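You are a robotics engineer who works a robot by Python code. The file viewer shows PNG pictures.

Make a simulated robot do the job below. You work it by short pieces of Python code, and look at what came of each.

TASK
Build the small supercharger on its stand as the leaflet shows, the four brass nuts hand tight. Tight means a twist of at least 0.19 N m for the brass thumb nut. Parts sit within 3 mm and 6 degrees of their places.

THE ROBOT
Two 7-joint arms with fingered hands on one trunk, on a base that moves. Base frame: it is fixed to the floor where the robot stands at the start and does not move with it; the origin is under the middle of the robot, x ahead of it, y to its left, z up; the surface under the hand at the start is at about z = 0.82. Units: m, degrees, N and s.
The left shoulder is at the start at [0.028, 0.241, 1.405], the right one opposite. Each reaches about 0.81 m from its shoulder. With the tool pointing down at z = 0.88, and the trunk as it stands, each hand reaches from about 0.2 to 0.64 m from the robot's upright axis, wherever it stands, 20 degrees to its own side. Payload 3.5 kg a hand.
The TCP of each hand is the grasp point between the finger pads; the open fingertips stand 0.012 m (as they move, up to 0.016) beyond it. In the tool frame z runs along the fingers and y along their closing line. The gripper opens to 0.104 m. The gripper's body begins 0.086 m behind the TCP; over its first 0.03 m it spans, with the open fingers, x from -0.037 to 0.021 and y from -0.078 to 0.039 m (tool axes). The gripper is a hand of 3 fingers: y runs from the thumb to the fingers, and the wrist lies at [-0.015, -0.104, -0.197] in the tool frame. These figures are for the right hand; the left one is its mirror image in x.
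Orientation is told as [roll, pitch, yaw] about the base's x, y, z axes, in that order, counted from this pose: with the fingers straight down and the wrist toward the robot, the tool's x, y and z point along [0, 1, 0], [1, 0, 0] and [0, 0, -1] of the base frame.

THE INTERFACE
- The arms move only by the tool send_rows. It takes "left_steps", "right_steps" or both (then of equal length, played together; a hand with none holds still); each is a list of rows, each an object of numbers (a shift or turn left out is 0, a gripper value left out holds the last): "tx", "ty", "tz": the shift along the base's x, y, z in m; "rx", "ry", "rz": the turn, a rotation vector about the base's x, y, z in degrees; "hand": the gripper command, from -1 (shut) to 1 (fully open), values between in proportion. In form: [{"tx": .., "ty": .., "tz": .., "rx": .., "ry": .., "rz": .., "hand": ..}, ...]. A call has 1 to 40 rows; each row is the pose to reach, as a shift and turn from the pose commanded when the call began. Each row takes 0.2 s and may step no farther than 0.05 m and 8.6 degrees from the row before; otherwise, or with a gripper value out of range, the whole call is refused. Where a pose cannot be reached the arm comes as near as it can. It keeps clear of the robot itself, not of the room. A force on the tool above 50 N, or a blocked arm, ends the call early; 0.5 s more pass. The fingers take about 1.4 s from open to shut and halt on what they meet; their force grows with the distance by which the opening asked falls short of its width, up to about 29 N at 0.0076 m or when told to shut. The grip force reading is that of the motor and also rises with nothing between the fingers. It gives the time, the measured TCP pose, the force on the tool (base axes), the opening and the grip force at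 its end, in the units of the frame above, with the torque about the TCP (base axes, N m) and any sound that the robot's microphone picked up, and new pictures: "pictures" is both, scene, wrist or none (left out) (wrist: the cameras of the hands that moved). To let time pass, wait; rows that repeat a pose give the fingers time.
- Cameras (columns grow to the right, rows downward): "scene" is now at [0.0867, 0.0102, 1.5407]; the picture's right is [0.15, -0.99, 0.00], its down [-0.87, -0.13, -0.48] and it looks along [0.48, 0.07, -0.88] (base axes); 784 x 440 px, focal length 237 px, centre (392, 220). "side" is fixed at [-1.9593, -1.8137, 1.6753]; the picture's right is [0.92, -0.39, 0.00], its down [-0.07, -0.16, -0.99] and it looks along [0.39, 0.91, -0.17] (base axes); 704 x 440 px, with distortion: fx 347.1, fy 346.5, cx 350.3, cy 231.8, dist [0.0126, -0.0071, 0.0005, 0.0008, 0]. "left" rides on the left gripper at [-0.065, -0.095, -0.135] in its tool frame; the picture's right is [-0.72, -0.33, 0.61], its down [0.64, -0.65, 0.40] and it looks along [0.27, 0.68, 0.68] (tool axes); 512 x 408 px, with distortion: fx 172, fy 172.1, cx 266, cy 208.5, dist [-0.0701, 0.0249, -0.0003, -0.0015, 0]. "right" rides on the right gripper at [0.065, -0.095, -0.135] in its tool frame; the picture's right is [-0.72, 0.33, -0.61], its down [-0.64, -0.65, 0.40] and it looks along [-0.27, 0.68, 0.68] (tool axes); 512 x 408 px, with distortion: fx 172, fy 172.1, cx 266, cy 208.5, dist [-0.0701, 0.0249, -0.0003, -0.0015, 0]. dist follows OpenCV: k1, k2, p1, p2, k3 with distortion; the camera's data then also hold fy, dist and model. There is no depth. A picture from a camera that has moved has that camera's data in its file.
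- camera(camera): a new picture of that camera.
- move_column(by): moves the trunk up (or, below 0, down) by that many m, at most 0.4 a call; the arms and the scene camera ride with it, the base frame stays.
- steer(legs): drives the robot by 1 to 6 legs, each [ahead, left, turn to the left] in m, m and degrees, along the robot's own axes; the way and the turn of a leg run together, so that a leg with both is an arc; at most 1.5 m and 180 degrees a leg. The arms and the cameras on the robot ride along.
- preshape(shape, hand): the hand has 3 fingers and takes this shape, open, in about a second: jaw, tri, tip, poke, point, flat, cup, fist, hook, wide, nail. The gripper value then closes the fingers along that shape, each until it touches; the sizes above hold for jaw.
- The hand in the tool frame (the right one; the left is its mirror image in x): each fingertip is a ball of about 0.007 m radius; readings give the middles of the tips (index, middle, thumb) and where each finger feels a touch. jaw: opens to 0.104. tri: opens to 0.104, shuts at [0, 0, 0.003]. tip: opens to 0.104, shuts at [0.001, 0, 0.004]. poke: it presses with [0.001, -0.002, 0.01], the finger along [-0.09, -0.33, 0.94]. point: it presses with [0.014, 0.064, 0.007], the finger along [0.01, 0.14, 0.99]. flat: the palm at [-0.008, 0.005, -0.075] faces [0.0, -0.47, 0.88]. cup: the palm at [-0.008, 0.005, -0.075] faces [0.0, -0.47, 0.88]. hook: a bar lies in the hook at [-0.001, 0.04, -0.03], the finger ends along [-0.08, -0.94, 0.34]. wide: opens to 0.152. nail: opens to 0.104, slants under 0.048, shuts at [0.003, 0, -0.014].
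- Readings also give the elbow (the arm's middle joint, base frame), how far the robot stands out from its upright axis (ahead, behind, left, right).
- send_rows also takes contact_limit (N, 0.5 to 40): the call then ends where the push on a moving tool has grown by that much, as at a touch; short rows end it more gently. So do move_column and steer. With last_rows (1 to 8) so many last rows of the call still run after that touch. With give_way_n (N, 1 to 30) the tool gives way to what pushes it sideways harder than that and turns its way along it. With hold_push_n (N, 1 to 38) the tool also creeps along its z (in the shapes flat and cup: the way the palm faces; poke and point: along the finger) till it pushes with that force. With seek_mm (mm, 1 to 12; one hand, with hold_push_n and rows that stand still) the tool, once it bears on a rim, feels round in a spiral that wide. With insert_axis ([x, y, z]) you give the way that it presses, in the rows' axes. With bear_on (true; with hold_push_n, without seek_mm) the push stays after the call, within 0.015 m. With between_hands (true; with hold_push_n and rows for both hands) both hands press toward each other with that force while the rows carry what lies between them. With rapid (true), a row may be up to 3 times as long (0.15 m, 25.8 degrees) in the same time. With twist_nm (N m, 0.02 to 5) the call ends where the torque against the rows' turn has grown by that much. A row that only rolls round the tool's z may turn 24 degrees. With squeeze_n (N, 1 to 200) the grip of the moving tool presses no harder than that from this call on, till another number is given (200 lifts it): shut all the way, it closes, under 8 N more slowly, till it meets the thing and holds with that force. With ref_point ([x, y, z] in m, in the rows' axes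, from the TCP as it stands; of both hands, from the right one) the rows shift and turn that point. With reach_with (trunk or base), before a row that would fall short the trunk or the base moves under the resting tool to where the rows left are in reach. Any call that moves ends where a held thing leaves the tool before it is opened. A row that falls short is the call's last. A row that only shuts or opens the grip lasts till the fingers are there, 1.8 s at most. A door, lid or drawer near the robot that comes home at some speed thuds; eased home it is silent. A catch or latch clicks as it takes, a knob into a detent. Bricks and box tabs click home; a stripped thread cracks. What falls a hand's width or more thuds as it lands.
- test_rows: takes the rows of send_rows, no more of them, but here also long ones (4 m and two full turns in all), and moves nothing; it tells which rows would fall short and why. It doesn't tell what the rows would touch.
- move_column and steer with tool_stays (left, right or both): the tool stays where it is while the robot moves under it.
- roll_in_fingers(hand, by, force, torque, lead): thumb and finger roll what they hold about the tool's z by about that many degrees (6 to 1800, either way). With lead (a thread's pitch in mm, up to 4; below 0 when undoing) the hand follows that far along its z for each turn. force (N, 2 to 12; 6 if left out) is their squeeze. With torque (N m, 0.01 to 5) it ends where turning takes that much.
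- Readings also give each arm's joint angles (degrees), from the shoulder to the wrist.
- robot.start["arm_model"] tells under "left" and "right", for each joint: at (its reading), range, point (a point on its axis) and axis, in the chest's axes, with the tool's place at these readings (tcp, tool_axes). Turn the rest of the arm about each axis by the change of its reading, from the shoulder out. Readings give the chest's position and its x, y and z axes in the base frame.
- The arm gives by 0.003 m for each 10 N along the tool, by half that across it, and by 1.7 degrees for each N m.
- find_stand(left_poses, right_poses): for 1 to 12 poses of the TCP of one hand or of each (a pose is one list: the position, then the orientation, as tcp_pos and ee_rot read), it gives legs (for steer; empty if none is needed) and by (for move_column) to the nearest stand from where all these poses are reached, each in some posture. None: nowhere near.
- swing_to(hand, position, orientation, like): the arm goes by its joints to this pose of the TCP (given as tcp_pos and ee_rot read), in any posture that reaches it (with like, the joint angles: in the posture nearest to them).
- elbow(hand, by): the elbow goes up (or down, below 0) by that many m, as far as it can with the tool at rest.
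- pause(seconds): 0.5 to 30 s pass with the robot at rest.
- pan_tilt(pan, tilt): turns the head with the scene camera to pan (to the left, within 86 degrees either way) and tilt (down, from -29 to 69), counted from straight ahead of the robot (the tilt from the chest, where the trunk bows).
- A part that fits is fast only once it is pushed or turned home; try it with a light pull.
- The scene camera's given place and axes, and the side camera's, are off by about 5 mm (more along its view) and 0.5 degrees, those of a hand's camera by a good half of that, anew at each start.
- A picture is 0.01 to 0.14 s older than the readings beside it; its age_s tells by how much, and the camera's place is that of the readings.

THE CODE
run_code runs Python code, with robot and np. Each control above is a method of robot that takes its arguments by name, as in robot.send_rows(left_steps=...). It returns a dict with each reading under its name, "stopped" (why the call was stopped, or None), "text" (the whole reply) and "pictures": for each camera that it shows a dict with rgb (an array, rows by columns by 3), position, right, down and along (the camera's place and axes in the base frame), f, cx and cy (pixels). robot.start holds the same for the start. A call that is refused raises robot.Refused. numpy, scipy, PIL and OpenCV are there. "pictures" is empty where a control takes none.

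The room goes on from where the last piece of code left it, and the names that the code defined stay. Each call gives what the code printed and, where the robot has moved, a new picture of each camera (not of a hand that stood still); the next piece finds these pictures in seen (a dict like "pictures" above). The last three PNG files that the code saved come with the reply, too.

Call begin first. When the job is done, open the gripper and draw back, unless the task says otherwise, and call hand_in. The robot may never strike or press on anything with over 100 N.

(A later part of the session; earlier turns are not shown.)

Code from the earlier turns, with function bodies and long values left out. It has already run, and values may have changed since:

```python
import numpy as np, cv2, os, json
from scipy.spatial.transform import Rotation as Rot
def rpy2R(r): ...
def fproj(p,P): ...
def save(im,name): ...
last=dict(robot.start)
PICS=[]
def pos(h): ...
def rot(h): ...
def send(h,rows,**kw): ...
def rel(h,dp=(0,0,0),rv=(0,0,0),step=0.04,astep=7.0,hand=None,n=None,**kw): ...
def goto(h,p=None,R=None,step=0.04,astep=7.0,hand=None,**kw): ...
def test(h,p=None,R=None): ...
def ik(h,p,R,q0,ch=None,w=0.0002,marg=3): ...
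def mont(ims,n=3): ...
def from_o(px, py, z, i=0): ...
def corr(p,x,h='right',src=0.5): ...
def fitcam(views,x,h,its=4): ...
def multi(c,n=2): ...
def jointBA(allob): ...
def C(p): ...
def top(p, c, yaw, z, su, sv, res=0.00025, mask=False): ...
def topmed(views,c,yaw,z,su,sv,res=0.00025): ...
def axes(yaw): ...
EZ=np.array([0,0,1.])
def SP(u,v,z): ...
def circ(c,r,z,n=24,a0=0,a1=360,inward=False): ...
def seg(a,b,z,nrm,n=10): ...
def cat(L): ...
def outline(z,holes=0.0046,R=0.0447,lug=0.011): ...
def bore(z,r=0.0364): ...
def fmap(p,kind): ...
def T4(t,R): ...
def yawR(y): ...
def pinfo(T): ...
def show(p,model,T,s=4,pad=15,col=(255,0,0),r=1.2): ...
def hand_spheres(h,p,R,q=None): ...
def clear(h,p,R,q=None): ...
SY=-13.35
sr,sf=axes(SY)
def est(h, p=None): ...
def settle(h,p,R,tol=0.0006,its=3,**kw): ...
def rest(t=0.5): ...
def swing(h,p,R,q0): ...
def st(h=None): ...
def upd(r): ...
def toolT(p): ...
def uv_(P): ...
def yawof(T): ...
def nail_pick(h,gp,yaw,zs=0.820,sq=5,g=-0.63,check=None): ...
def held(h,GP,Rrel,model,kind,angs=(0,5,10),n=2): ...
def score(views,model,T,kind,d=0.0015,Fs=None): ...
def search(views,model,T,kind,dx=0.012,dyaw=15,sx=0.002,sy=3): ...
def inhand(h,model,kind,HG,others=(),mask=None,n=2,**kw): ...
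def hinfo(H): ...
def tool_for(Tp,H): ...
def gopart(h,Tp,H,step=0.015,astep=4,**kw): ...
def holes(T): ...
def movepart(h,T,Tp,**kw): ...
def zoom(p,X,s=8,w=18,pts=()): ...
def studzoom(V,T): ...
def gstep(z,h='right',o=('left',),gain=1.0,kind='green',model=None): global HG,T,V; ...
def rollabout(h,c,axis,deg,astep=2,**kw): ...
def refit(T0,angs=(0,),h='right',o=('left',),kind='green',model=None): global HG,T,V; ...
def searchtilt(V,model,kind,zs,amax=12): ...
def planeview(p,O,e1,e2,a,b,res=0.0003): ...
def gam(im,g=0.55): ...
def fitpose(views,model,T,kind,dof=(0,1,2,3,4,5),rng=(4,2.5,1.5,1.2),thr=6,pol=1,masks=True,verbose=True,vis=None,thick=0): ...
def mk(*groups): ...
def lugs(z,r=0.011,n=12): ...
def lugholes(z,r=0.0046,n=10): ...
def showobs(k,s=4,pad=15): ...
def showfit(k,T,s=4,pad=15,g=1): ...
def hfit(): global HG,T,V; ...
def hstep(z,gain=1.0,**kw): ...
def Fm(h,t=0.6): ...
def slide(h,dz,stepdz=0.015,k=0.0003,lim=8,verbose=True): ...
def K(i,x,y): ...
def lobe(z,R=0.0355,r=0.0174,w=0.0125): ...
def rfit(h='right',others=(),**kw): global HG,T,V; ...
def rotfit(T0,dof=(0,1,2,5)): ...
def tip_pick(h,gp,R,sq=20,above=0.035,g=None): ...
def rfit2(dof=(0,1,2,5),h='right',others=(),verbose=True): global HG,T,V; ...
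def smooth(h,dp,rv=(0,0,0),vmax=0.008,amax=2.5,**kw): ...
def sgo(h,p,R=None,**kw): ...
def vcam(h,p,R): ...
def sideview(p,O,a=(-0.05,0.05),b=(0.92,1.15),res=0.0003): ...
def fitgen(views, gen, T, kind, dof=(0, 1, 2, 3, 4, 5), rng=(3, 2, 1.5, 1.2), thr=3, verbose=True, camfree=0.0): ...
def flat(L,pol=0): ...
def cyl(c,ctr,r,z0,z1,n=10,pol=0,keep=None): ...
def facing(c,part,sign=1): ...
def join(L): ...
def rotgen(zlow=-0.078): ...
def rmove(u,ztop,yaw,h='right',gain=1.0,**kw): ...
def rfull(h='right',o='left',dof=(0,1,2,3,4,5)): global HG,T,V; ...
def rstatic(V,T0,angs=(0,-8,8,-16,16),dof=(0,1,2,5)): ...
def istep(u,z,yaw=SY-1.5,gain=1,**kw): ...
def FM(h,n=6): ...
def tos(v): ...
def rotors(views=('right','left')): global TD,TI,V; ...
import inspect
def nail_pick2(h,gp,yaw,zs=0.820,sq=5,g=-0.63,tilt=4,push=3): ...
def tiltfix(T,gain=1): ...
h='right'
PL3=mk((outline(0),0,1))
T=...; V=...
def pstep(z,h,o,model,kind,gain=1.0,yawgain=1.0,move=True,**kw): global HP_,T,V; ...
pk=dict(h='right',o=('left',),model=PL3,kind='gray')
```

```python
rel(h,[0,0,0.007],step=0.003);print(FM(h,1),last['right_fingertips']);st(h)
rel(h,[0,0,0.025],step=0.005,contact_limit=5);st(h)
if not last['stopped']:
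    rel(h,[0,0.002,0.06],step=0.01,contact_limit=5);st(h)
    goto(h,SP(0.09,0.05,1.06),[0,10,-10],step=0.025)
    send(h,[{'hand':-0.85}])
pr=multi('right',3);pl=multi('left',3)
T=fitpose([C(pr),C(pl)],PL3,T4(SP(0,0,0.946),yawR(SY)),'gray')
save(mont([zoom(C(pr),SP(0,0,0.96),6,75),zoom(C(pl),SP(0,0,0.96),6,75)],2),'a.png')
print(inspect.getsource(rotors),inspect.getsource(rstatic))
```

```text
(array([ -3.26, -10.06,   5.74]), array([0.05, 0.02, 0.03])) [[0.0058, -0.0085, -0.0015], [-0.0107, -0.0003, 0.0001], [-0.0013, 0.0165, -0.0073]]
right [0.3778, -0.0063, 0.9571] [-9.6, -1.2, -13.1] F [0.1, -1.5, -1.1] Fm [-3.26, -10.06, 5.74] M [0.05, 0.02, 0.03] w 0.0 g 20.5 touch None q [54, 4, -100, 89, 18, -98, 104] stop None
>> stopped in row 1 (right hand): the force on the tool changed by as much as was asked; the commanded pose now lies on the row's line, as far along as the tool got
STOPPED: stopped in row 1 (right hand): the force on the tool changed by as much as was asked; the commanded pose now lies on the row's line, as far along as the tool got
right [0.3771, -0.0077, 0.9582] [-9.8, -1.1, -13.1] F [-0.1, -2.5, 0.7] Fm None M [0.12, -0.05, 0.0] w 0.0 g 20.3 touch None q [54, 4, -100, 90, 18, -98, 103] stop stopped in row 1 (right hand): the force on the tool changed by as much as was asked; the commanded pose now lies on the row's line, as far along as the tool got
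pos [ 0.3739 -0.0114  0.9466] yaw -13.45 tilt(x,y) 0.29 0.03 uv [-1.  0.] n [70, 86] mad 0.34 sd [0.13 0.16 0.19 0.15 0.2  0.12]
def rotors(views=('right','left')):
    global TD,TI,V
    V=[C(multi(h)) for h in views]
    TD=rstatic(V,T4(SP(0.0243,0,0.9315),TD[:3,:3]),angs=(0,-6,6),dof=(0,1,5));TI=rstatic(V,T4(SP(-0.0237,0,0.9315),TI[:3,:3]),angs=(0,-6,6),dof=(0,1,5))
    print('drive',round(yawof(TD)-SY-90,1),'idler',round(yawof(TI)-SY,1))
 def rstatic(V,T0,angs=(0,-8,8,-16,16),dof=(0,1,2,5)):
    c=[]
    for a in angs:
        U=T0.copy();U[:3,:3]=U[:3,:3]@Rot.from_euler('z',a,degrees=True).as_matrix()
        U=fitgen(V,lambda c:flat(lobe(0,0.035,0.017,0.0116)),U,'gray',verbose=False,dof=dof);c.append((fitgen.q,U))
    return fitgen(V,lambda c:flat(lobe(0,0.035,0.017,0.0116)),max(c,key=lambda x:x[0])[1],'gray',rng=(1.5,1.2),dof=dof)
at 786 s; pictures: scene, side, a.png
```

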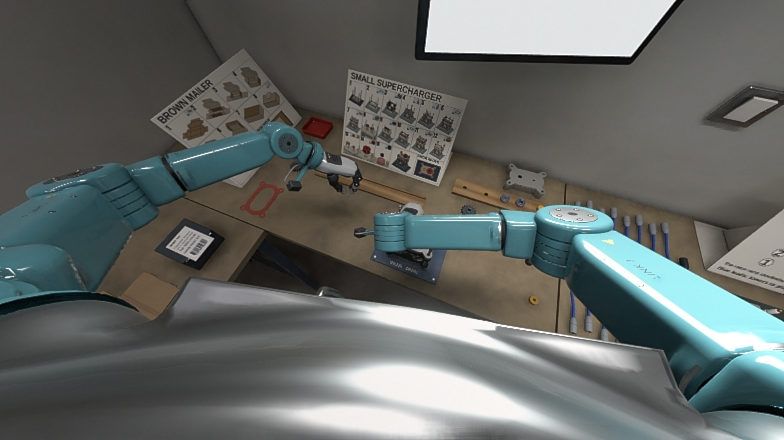

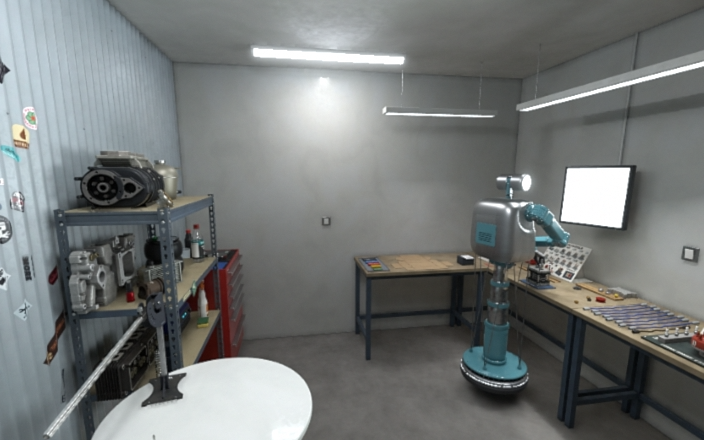

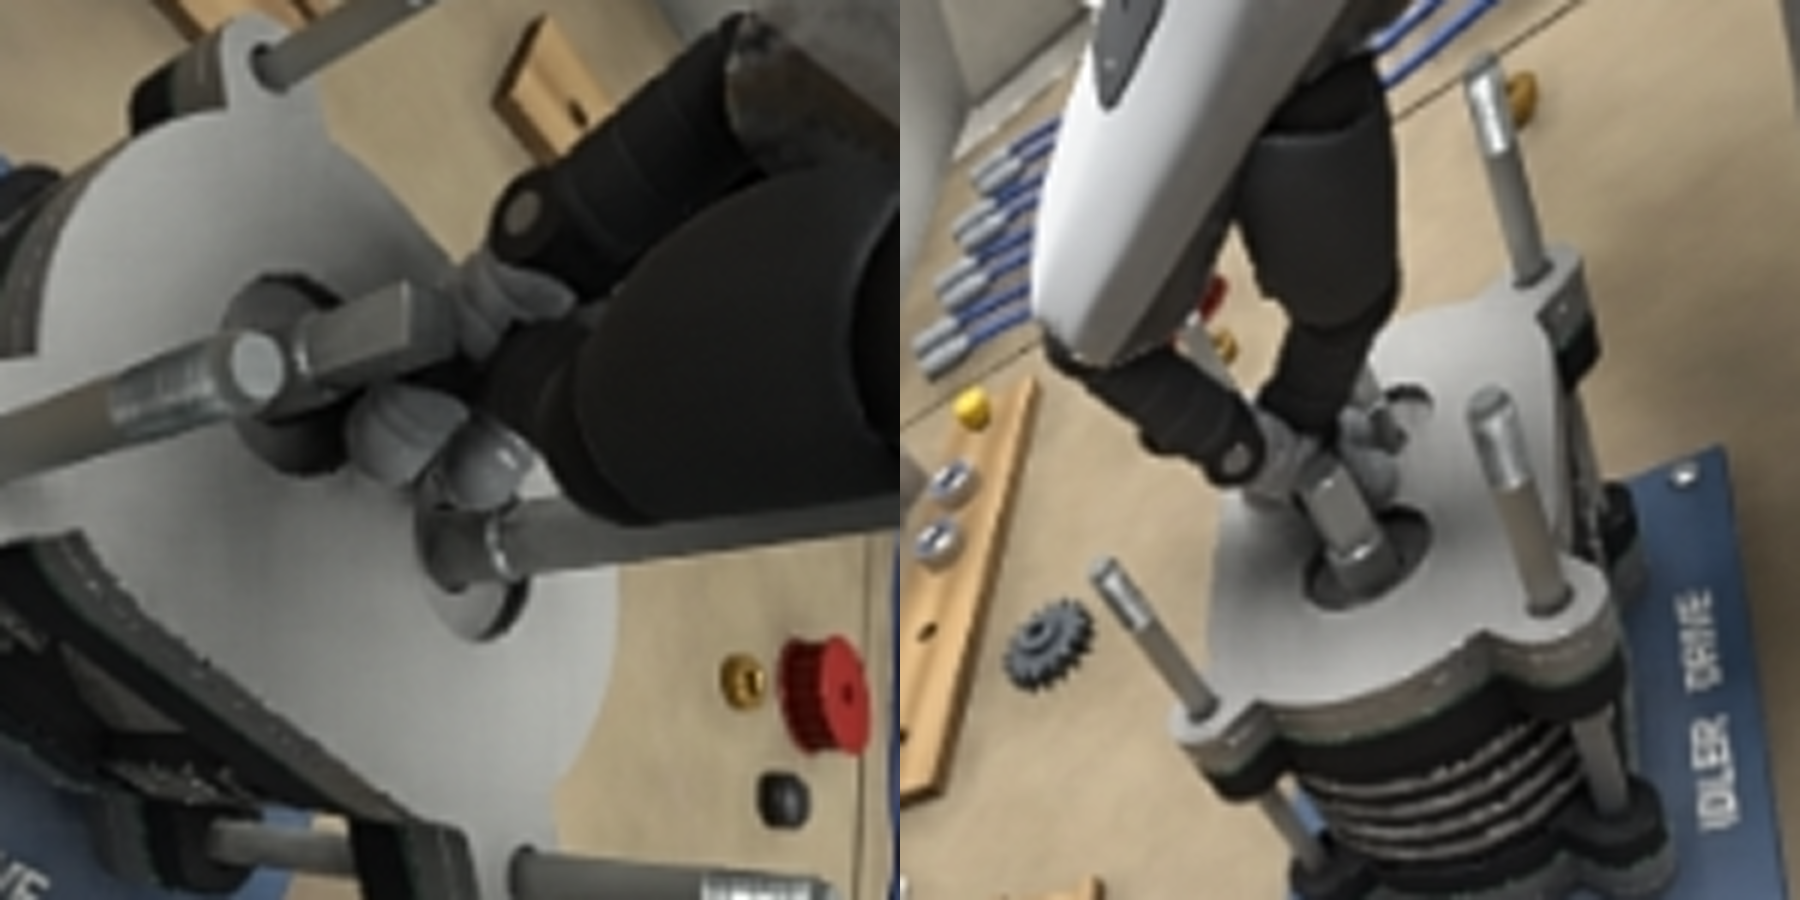

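```python
send(h,[{'hand':-0.2,'tz':0.002}]);print(FM(h,1),last['right_fingertips']);st(h)
if np.linalg.norm(last['right_mean force'])<3:
    rel(h,[0,0,0.025],step=0.005,contact_limit=5);st(h)
    if not last['stopped']:
        rel(h,[0,0.002,0.065],step=0.01,contact_limit=5);st(h)
        if not last['stopped']:
            goto(h,SP(0.09,0.05,1.06),[0,10,-10],step=0.025)
            send(h,[{'hand':-0.85}])
pr=multi('right',3);pl=multi('left',3)
save(mont([zoom(C(pr),SP(0,0,0.96),6,75),zoom(C(pl),SP(0,0,0.96),6,75)],2),'a.png')
```

```text
(array([0.09, 0.33, 3.15]), array([ 0.  , -0.04,  0.03])) [[0.0055, 0.028, 0.0038], [-0.0102, 0.0282, 0.0039], [-0.0007, -0.0294, 0.0033]]
right [0.3795, -0.0039, 0.9601] [-10.1, -1.1, -13.0] F [-0.6, 0.9, 3.8] Fm [0.09, 0.33, 3.15] M [0.0, -0.04, 0.03] w 0.0417 g 0.0 touch None q [54, 4, -100, 89, 18, -99, 103] stop None
at 788 s; pictures: scene, right, side, a.png
```

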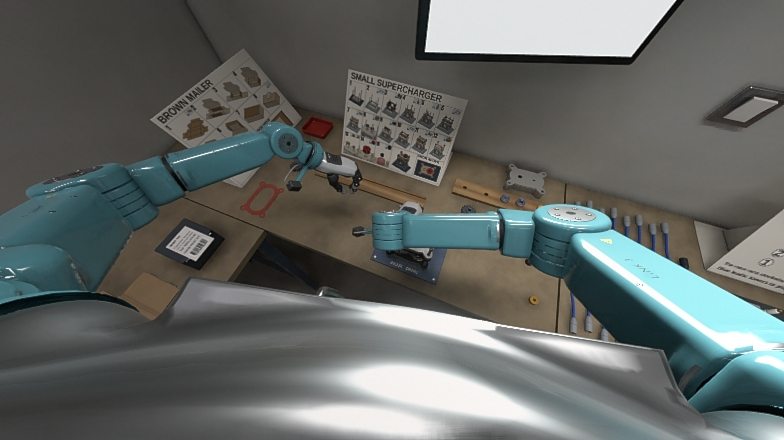

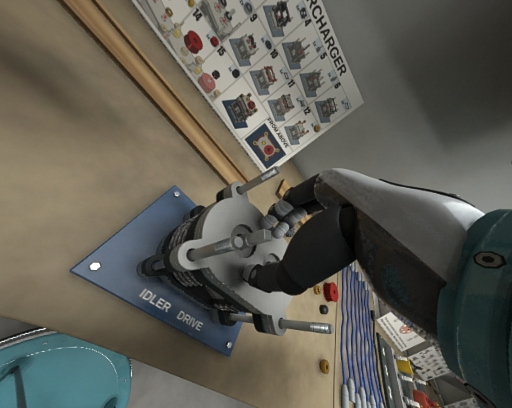

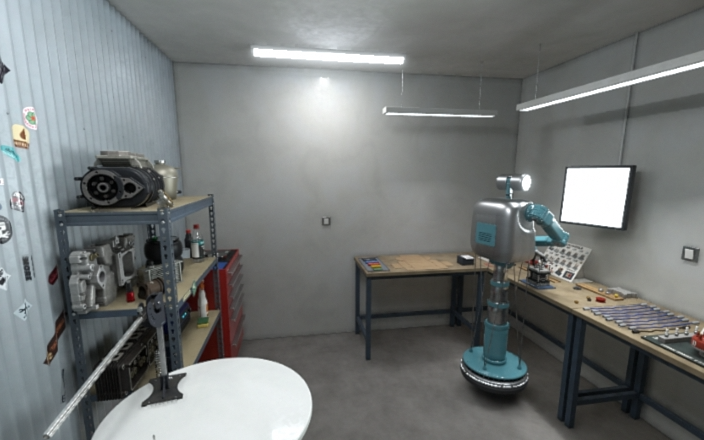

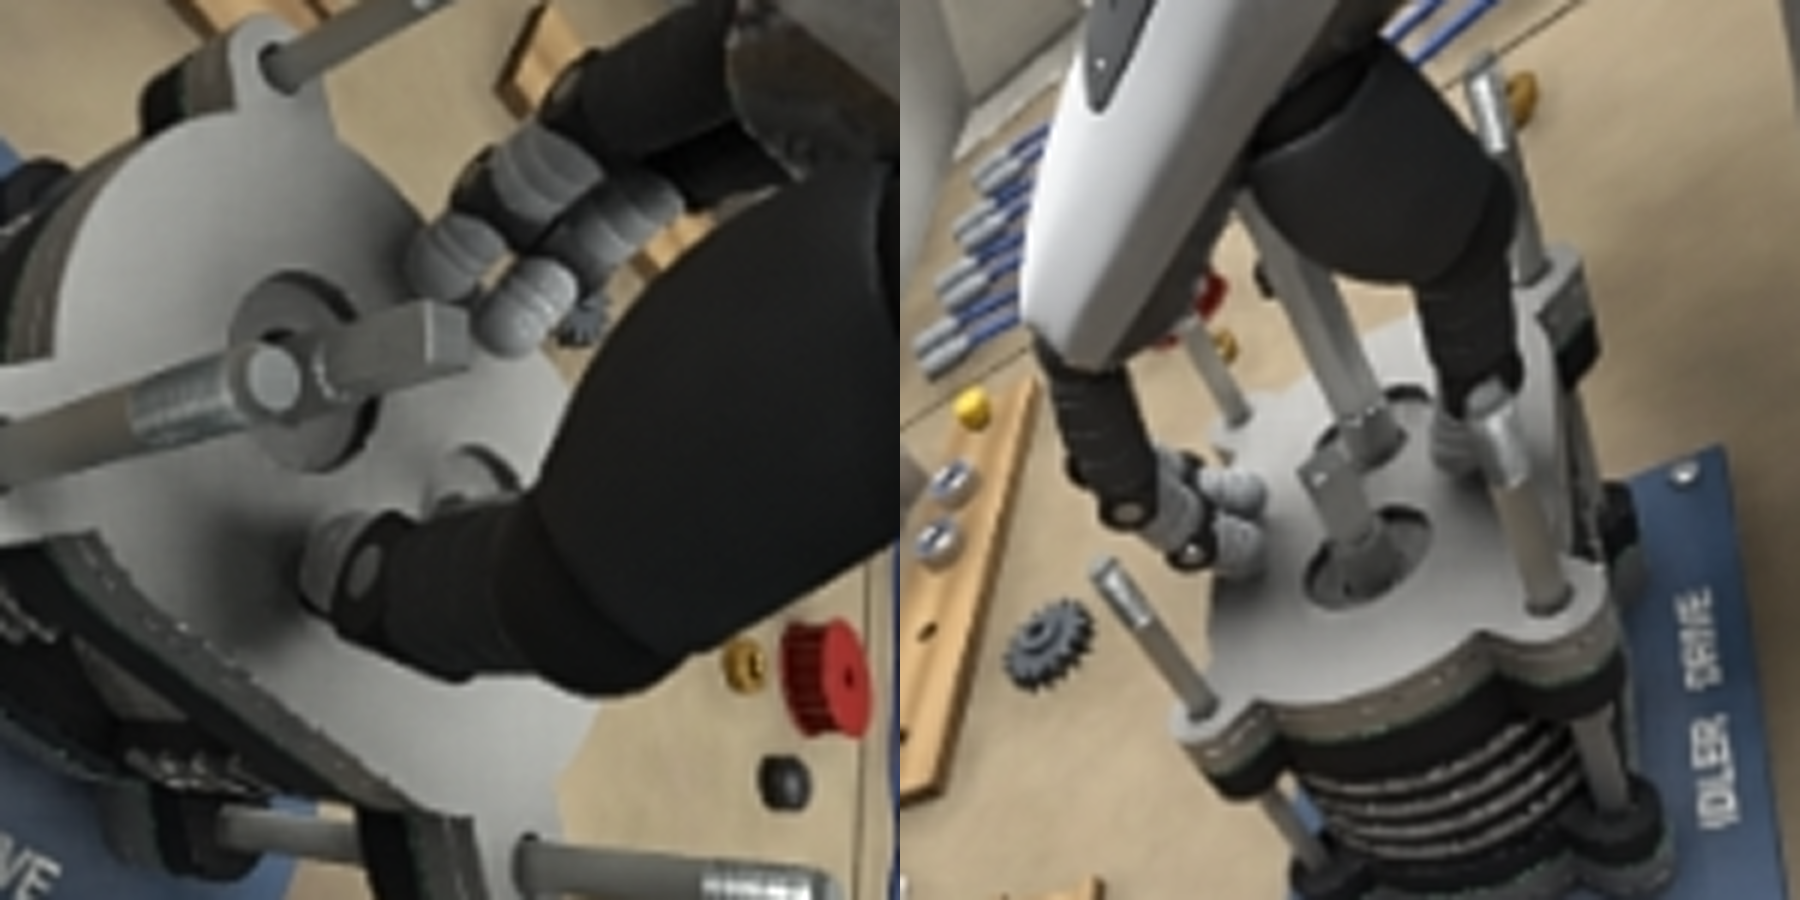

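```python
rel(h,[0,0,0.006],step=0.003);print(FM(h,1))
rel(h,[0,0,0.025],step=0.005,contact_limit=6);st(h)
if not last['stopped']:
    rel(h,[0,0.002,0.06],step=0.01,contact_limit=6);st(h)
    if not last['stopped']:
        goto(h,SP(0.09,0.05,1.06),[0,10,-10],step=0.025)
        send(h,[{'hand':-0.85}])
pr=multi('right',3);pl=multi('left',3)
save(mont([zoom(C(pr),SP(0,0,0.96),6,75),zoom(C(pl),SP(0,0,0.96),6,75)],2),'a.png')
save(mont([top(C(p),SP(u,0,0),SY,z,0.015,0.015,0.00007) for p in (pr,pl) for u,z in((-0.024,0.975),(0.024,1.026))],4),'b.png')
```

```text
(array([-0.02,  0.1 ,  0.27]), array([-0.05,  0.01,  0.01]))
right [0.3778, -0.006, 0.9907] [-10.2, -1.1, -13.1] F [0.2, 0.3, 0.4] Fm None M [-0.03, -0.05, 0.0] w 0.0417 g 0.0 touch None q [56, 5, -98, 95, 20, -103, 102] stop None
right [0.3774, -0.0022, 1.0495] [-10.2, -1.1, -13.0] F [0.1, -0.3, -0.1] Fm None M [-0.01, 0.0, 0.0] w 0.0417 g 0.1 touch None q [61, 5, -93, 102, 25, -111, 100] stop None
goto err [ 0.0026  0.0001 -0.0024] [0.1 0.1 0.2]
at 797 s; pictures: scene, right, side, a.png, b.png
```

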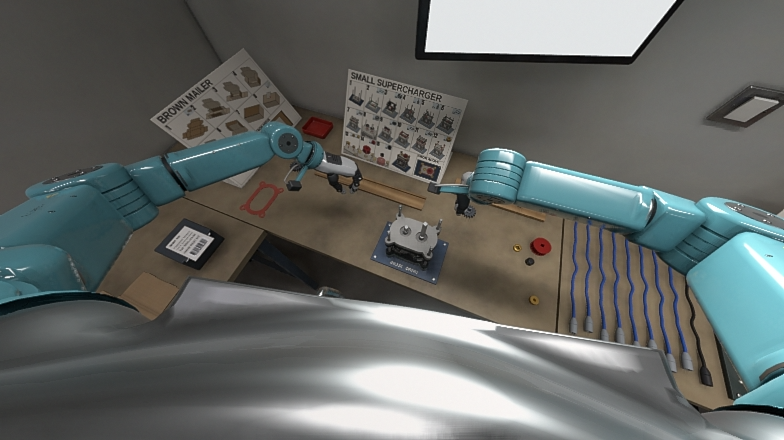

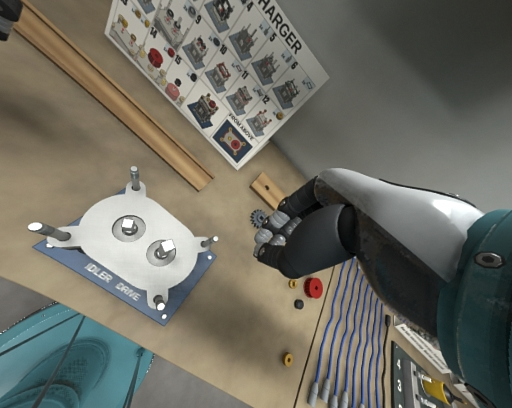

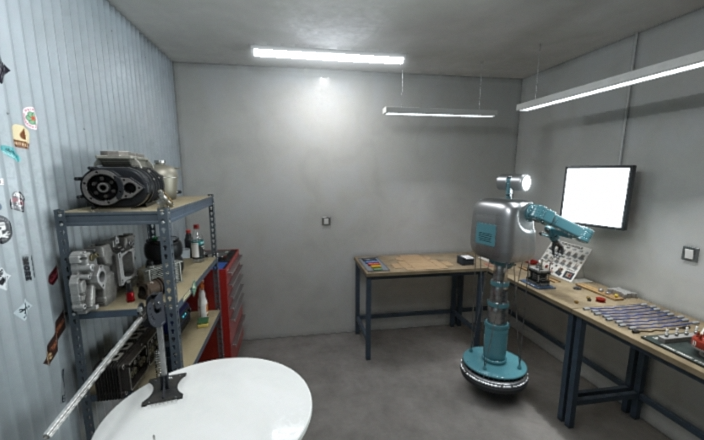

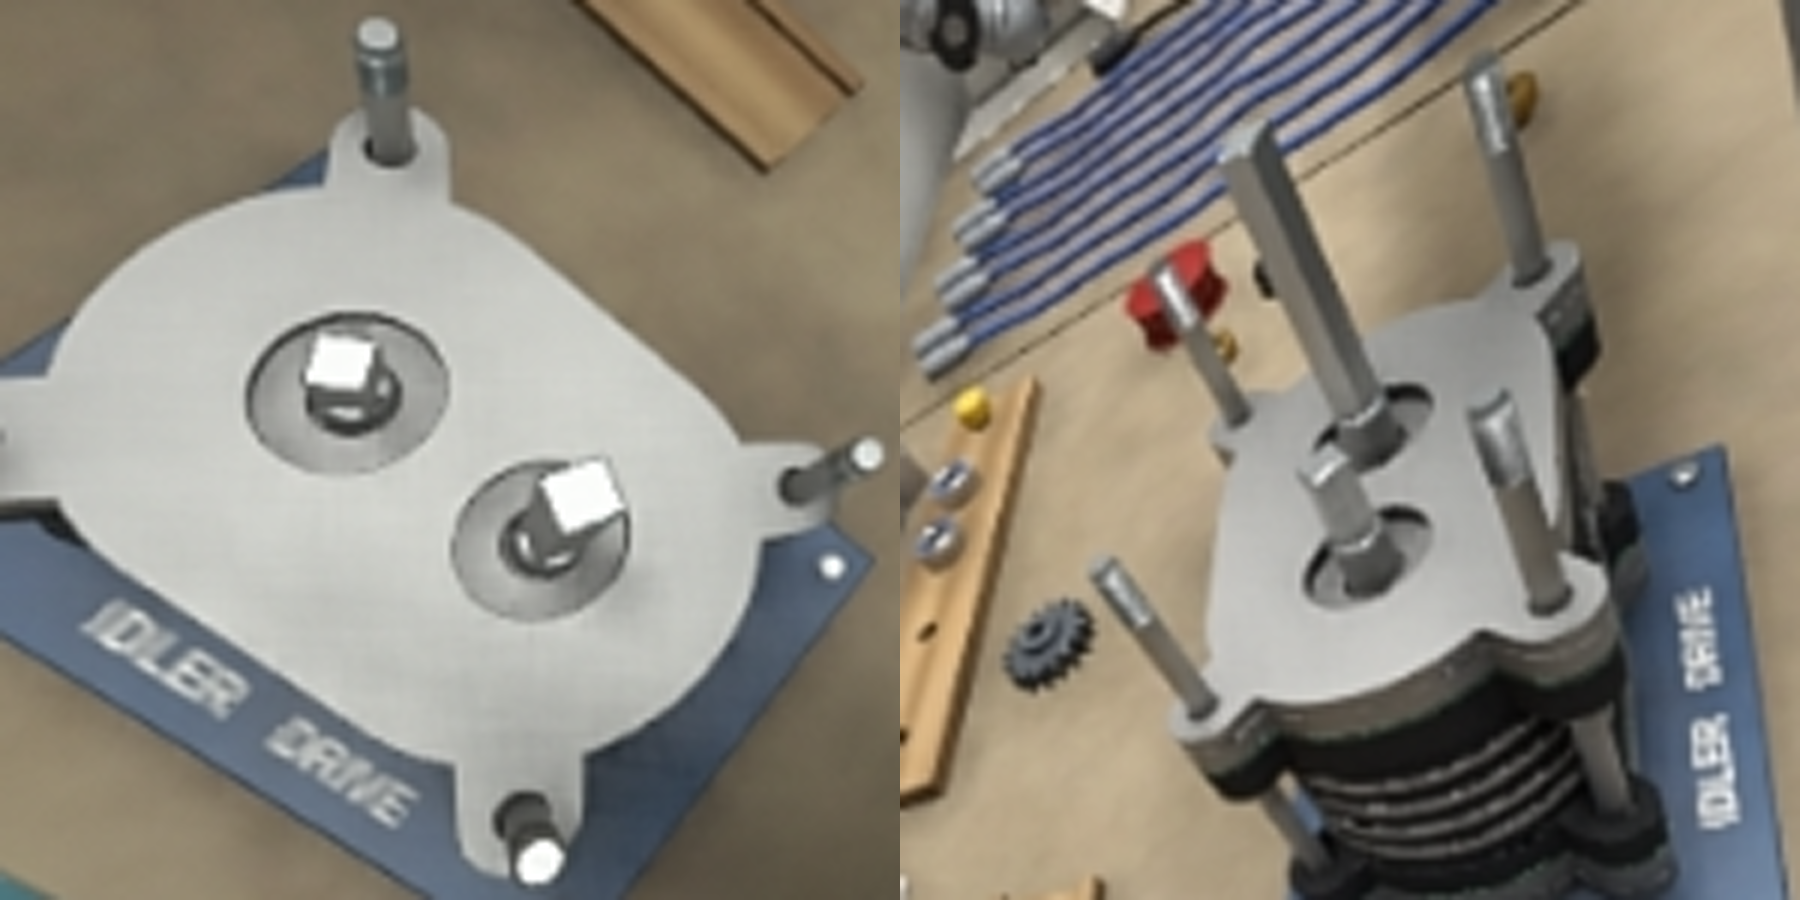

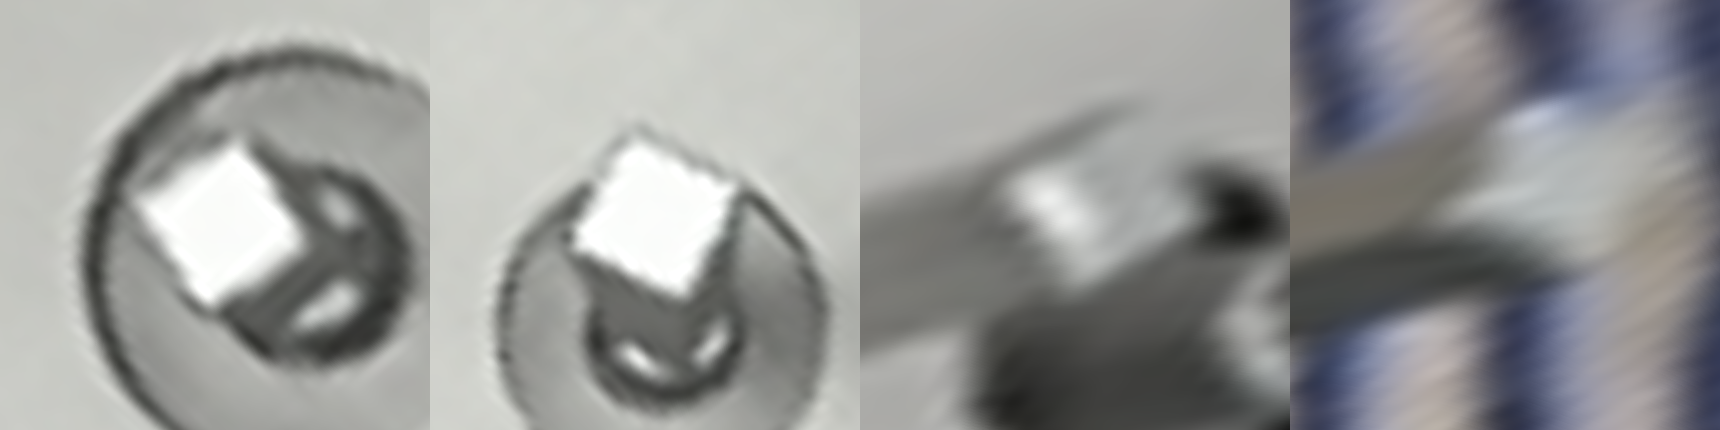

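```python
L=PICS[-16:]
for i,p in enumerate(L): print(i,p['h'],p['tcp'][0] if p['tcp'] else None)
sel=[p for p in L if p['h']=='right'][-6:];sel2=[p for p in L if p['h']=='left'][-6:]
save(mont([gam(top(C(p),SP(-0.024,0,0),SY,0.975,0.02,0.02,0.000125),0.7) for p in sel+sel2],6),'a.png')
save(mont([zoom(C(p),SP(-0.024,0,0.968),10,16) for p in sel+sel2],6),'b.png')
```

```text
0 right [ 0.3759 -0.0043  0.9848]
1 left [0.4583 0.1902 0.9993]
2 right [ 0.376  -0.004   0.9763]
3 left [0.4583 0.1903 0.9994]
4 right [ 0.3778 -0.0032  0.9651]
5 left [0.4584 0.1902 0.9994]
6 right [ 0.3768 -0.0044  0.9556]
7 left [0.4583 0.1904 0.9994]
8 right [ 0.3803 -0.0027  0.9554]
9 left [0.4579 0.19   0.9993]
10 right [ 0.3771 -0.0077  0.9582]
11 left [0.4586 0.1895 1.0023]
12 right [ 0.3795 -0.0039  0.9601]
13 left [0.4595 0.1896 1.002 ]
14 right [ 0.3989 -0.1115  1.062 ]
15 left [0.4595 0.1896 1.0019]
at 797 s; pictures: a.png, b.png
```

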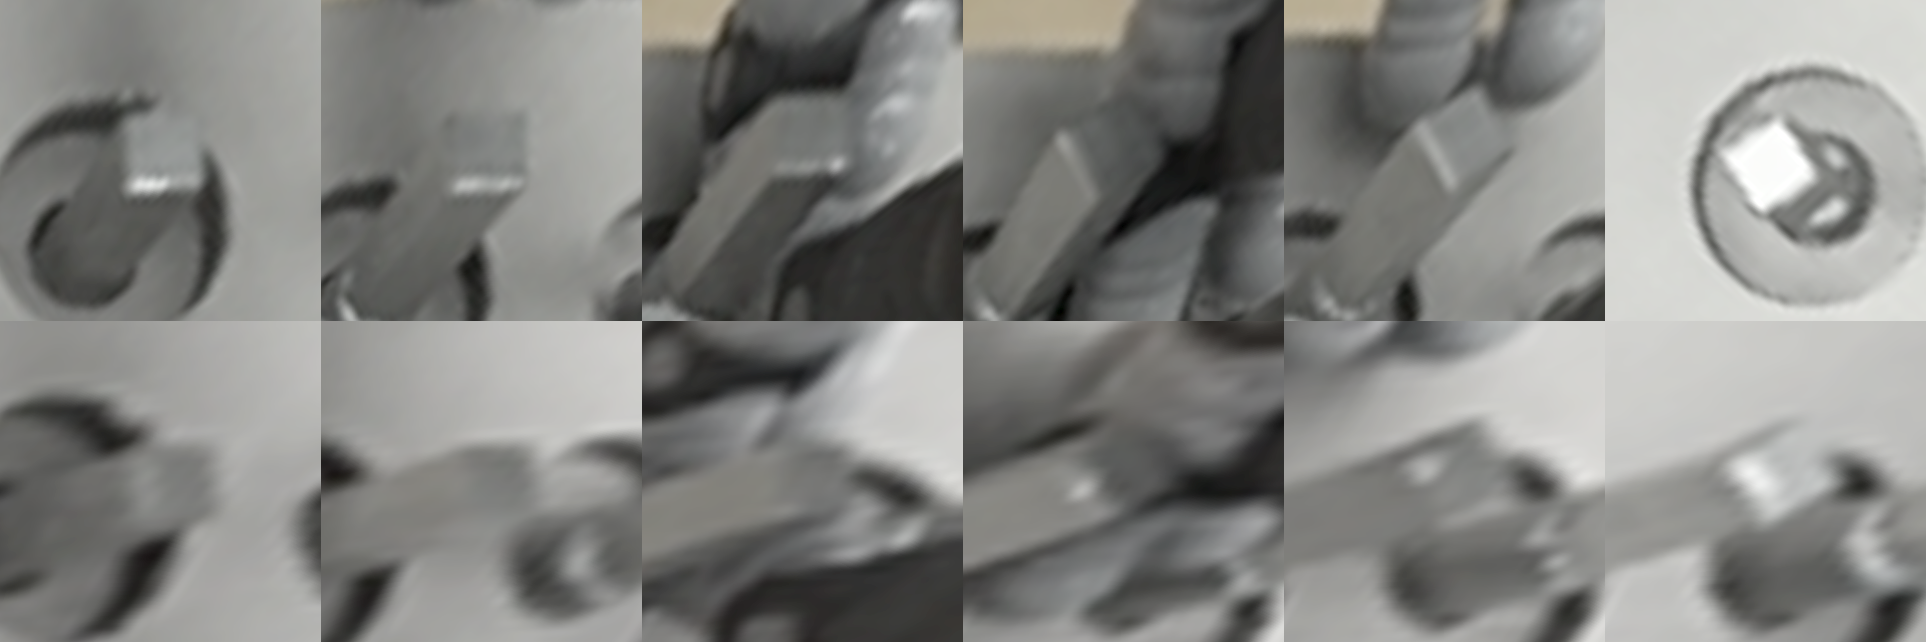

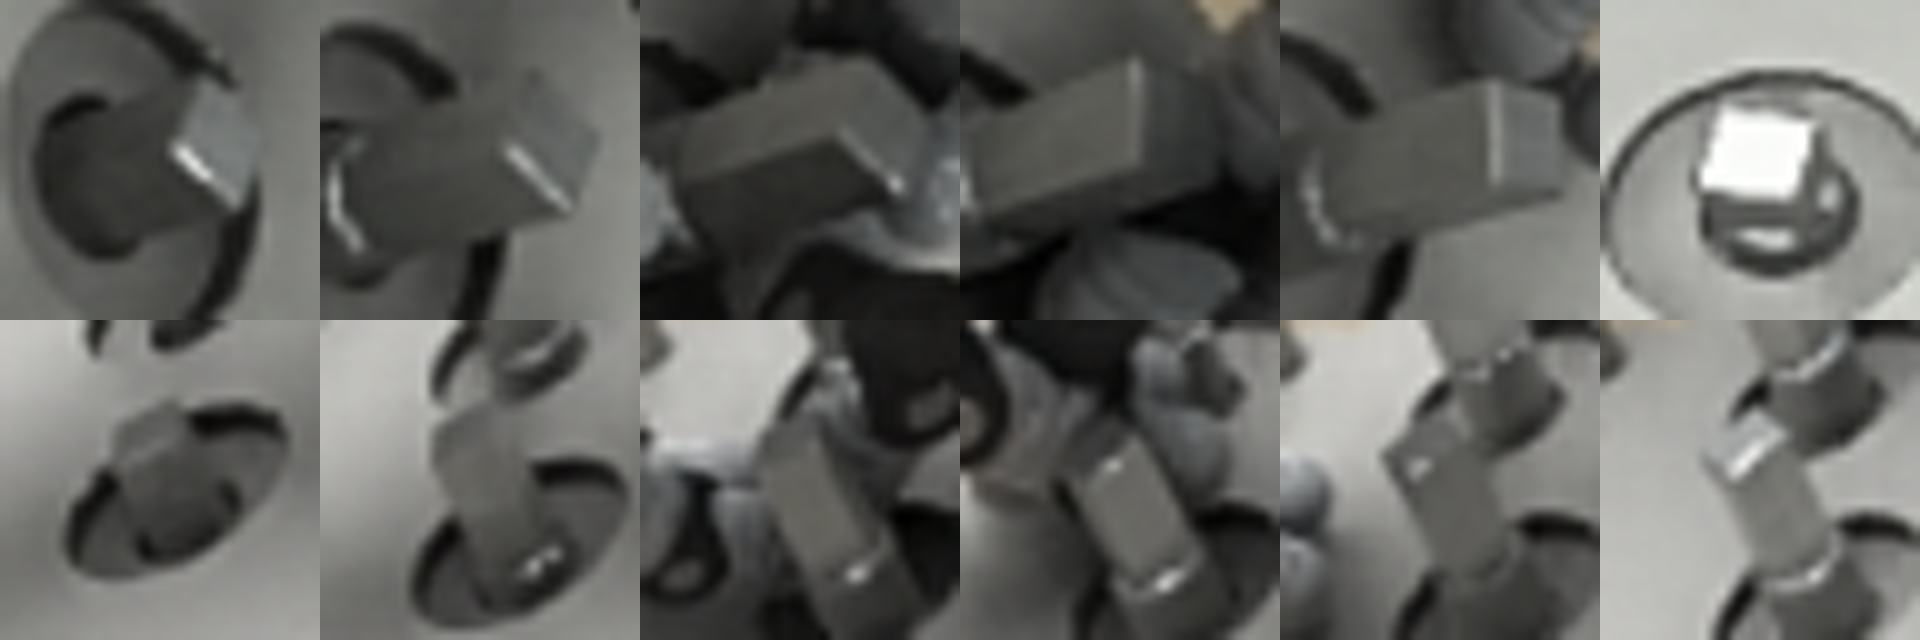

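```python
for p_,r_ in ((SP(0.105,-0.10,0.86),[0,0,-45]),(SP(0.11,-0.07,0.87),[0,0,-30]),(SP(0.10,-0.08,0.88),[0,-15,-30]),(SP(0.12,-0.06,0.87),[0,0,-15])):
    c=vcam('right',p_,r_);print(uv_(c['position']).round(3),fproj(c,np.array([SP(0,-0.04,0.885)])).round(),clear('right',p_,r_));print(test('right',p_,r_)[:260])
```

```text
[-0.    -0.147  0.995] [[159. 139.]] {'studs': (0.046, 4), 'leaf': (0.359, 2), 'drive': (0.099, 4)}
every row is in reach
right fingertips at the last pose, as now bent (base frame): [[0.265, -0.093, 0.856], [0.253, -0.106, 0.856], [0.25, -0.086, 0.858]]
[ 0.021 -0.143  1.005] [[165. 153.]] {'studs': (0.033, 4), 'leaf': (0.329, 2), 'drive': (0.081, 4)}
every row is in reach
right fingertips at the last pose, as now bent (base frame): [[0.293, -0.102, 0.866], [0.285, -0.118, 0.866], [0.277, -0.099, 0.868]]
[ 0.002 -0.183  0.986] [[179. 161.]] {'studs': (0.032, 2), 'leaf': (0.351, 2), 'drive': (0.082, 2)}
every row is in reach
right fingertips at the last pose, as now bent (base frame): [[0.286, -0.091, 0.878], [0.278, -0.106, 0.878], [0.27, -0.088, 0.876]]
[ 0.053 -0.153  1.005] [[175. 138.]] {'studs': (0.037, 4), 'leaf': (0.318, 2), 'drive': (0.081, 4)}
every row is in reach
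right fingertips at the last pose, as now bent (base frame): [[0.299, -0.112, 0.866], [0.296, -0.129, 0.866], [0.284, -0.113, 0.868]]
at 797 s; pictures: scene, side
```

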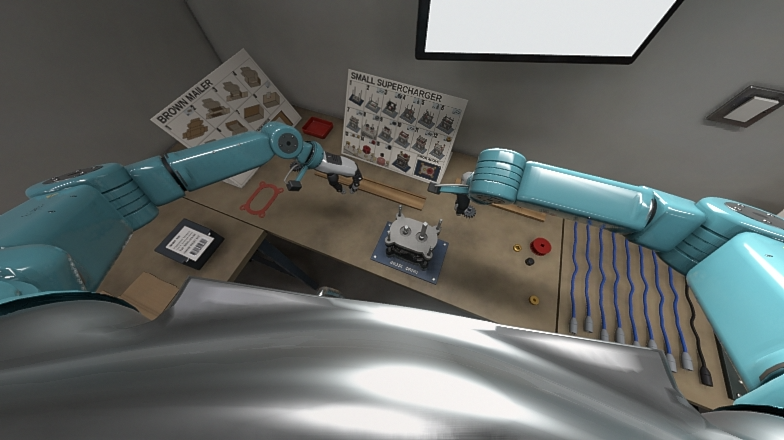

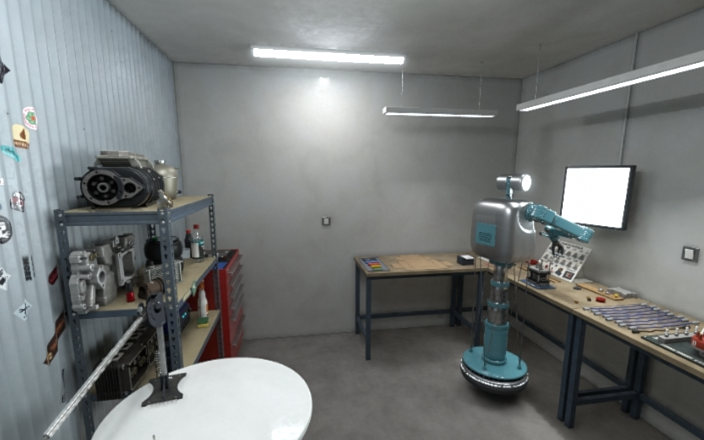

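```python
def route(h,way,step=0.025,minc=0.015,**kw):
    # check clearance along straight legs, then go
    p0,R0_=pos(h),rot(h);q=last[h+'_joint angles'];worst=(9,None)
    for p1,r1 in way:
        R1=np.array(r1,float);R1=rpy2R(R1) if R1.shape==(3,) else R1
        rv=Rot.from_matrix(R1@R0_.T).as_rotvec();n=int(max(2,np.linalg.norm(p1-p0)/0.03,np.linalg.norm(rv)/0.15))
        for t in np.linspace(0,1,n+1)[1:]:
            p=p0+(np.array(p1)-p0)*t;R=Rot.from_rotvec(rv*t).as_matrix()@R0_;q,e=ik(h,p,R,q)
            if e>0.003: print('reach?',p.round(3),round(e,3),q.round())
            for k,v in clear(h,p,R,q).items():
                if v[0]<worst[0]: worst=(v[0],k,v[1],p.round(3))
        p0,R0_=np.array(p1),R1
    print('worst',worst)
    if worst[0]<minc: print('NOT MOVED');return False
    for p1,r1 in way:
        goto(h,np.array(p1),r1,step=step,**kw)
        if last['stopped'] or np.linalg.norm(pos(h)-p1)>0.01: print('route ended early');return False
    return True
ok=route('right',[(SP(0.18,-0.03,1.04),[0,0,-15]),(SP(0.18,-0.08,0.88),[0,0,-30]),(SP(0.105,-0.10,0.86),[0,0,-45])])
st('right')
pp=multi('right',4)
q=dict(C(pp));q['rgb']=gam(q['rgb'],0.5)
save(planeview(q,SP(0,-0.04,0),sr,EZ,(-0.075,0.075),(0.83,0.96),0.00015),'a.png')
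```

```text
worst (0.046, 'studs', 4, array([ 0.252, -0.091,  0.86 ]))
right [0.2513, -0.0905, 0.8594] [0.1, -0.1, -45.2] F [-0.9, 1.1, -0.4] Fm None M [-0.02, -0.01, 0.03] w 0.0063 g 0.0 touch None q [26, 16, -94, 95, -3, -105, 133] stop None
at 801 s; pictures: scene, right, side, a.png
```

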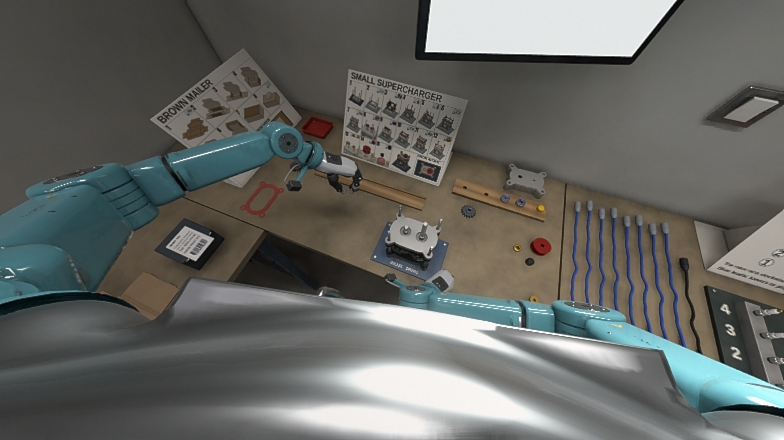

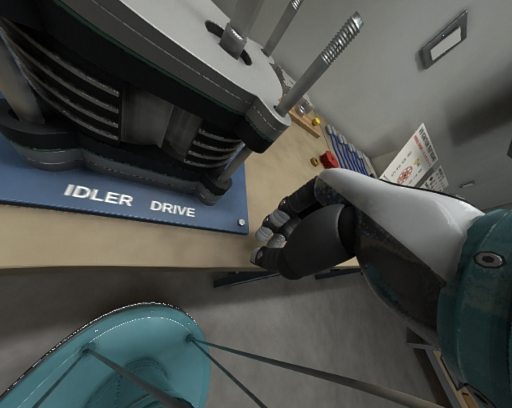

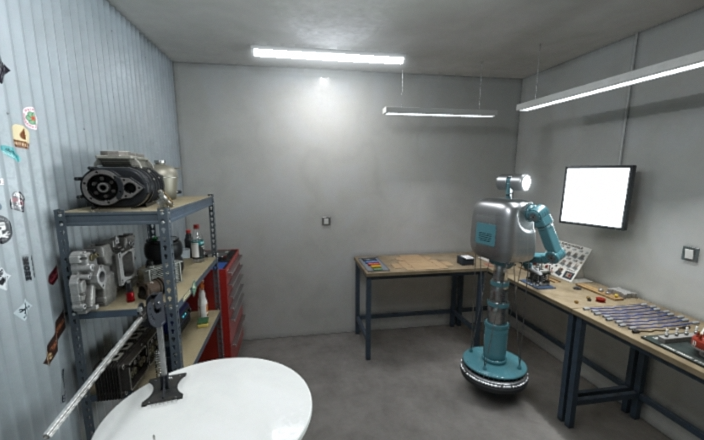

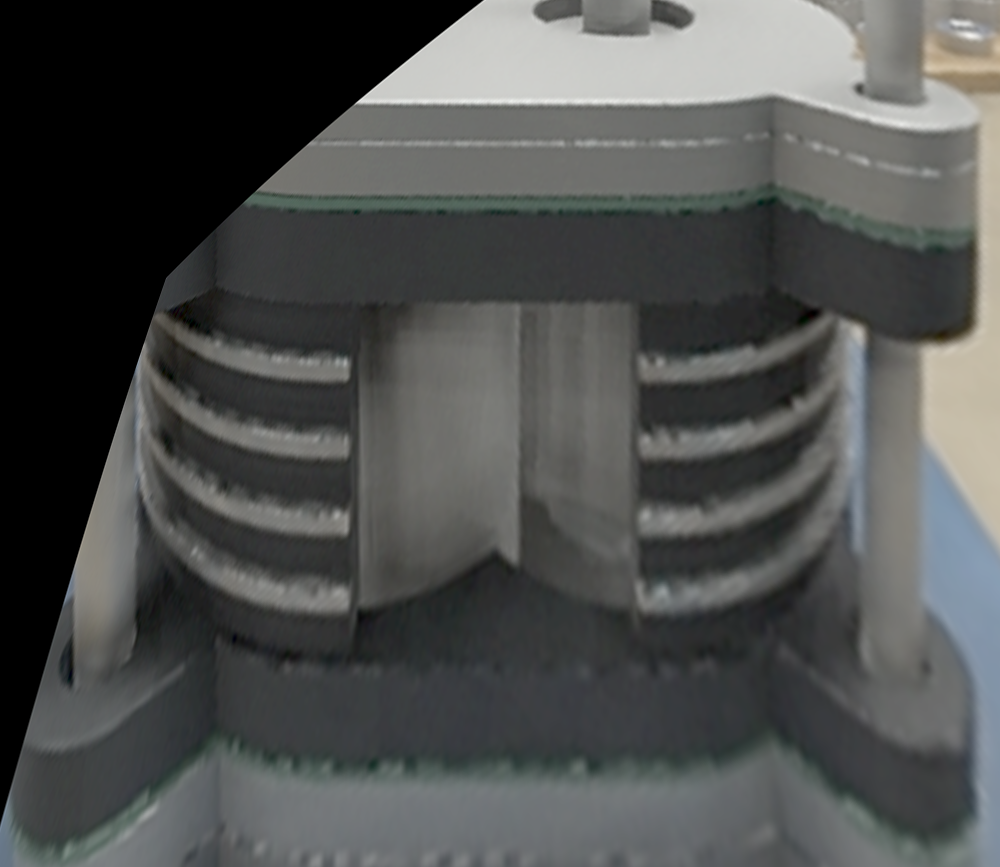

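```python
PORT0=pp
ok=route('right',[(SP(0.18,-0.08,0.88),[0,0,-30]),(SP(0.25,0.08,0.95),[0,0,-10])])
r=upd(robot.move_column(by=-0.16,tool_stays='both'));st();print(last['chest position'],last['right_elbow'])
RV=[]
for p_,r_ in (([0.56,-0.28,0.90],[0,0,-10]),([0.62,-0.42,0.92],[0,0,-10]),([0.64,-0.47,0.93],[0,8,-30])):
    print(test('right',p_,r_)[:100])
    if route('right',[(np.array(p_),r_)]): RV.append(multi('right',3))
st('right')
save(cv2.resize(np.hstack([p['rgb'] for p in RV]),None,fx=1.28,fy=1.28,interpolation=cv2.INTER_CUBIC),'a.png')
```

```text
worst (0.072, 'studs', 4, array([ 0.253, -0.13 ,  0.87 ]))
left [0.4588, 0.1908, 1.0009] [0.0, 0.2, -65.1] F [0.0, 0.7, -0.7] Fm None M [0.01, -0.01, 0.02] w 0.0079 g 0.1 touch None q [67, 57, -63, 110, 88, -62, -19] stop None
right [0.3952, -0.2734, 0.9543] [-0.2, 0.0, -10.4] F [0.5, 0.3, -0.6] Fm None M [0.02, 0.02, -0.03] w 0.0063 g 0.0 touch None q [73, 71, -90, 139, 32, -78, 87] stop None
[0.0351, -0.0003, 1.2502] [0.1703, -0.5149, 1.2004]
every row is in reach
right fingertips at the last pose, as now bent (base frame): [[0.572, -0.275, 
worst (0.107, 'studs', 9, array([ 0.494, -0.277,  0.922]))
every row is in reach
right fingertips at the last pose, as now bent (base frame): [[0.634, -0.416, 
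worst (0.15, 'studs', 9, array([ 0.571, -0.308,  0.903]))
every row is in reach
right fingertips at the last pose, as now bent (base frame): [[0.653, -0.468, 
worst (0.277, 'leaf', 9, array([ 0.64, -0.47,  0.93]))
right [0.6415, -0.4686, 0.9296] [0.2, 8.2, -30.0] F [0.0, -0.4, -0.5] Fm None M [0.01, 0.02, 0.0] w 0.0063 g 0.0 touch None q [82, 41, -84, 41, 69, -56, 37] stop None
at 813 s; pictures: scene, right, side, a.png
```

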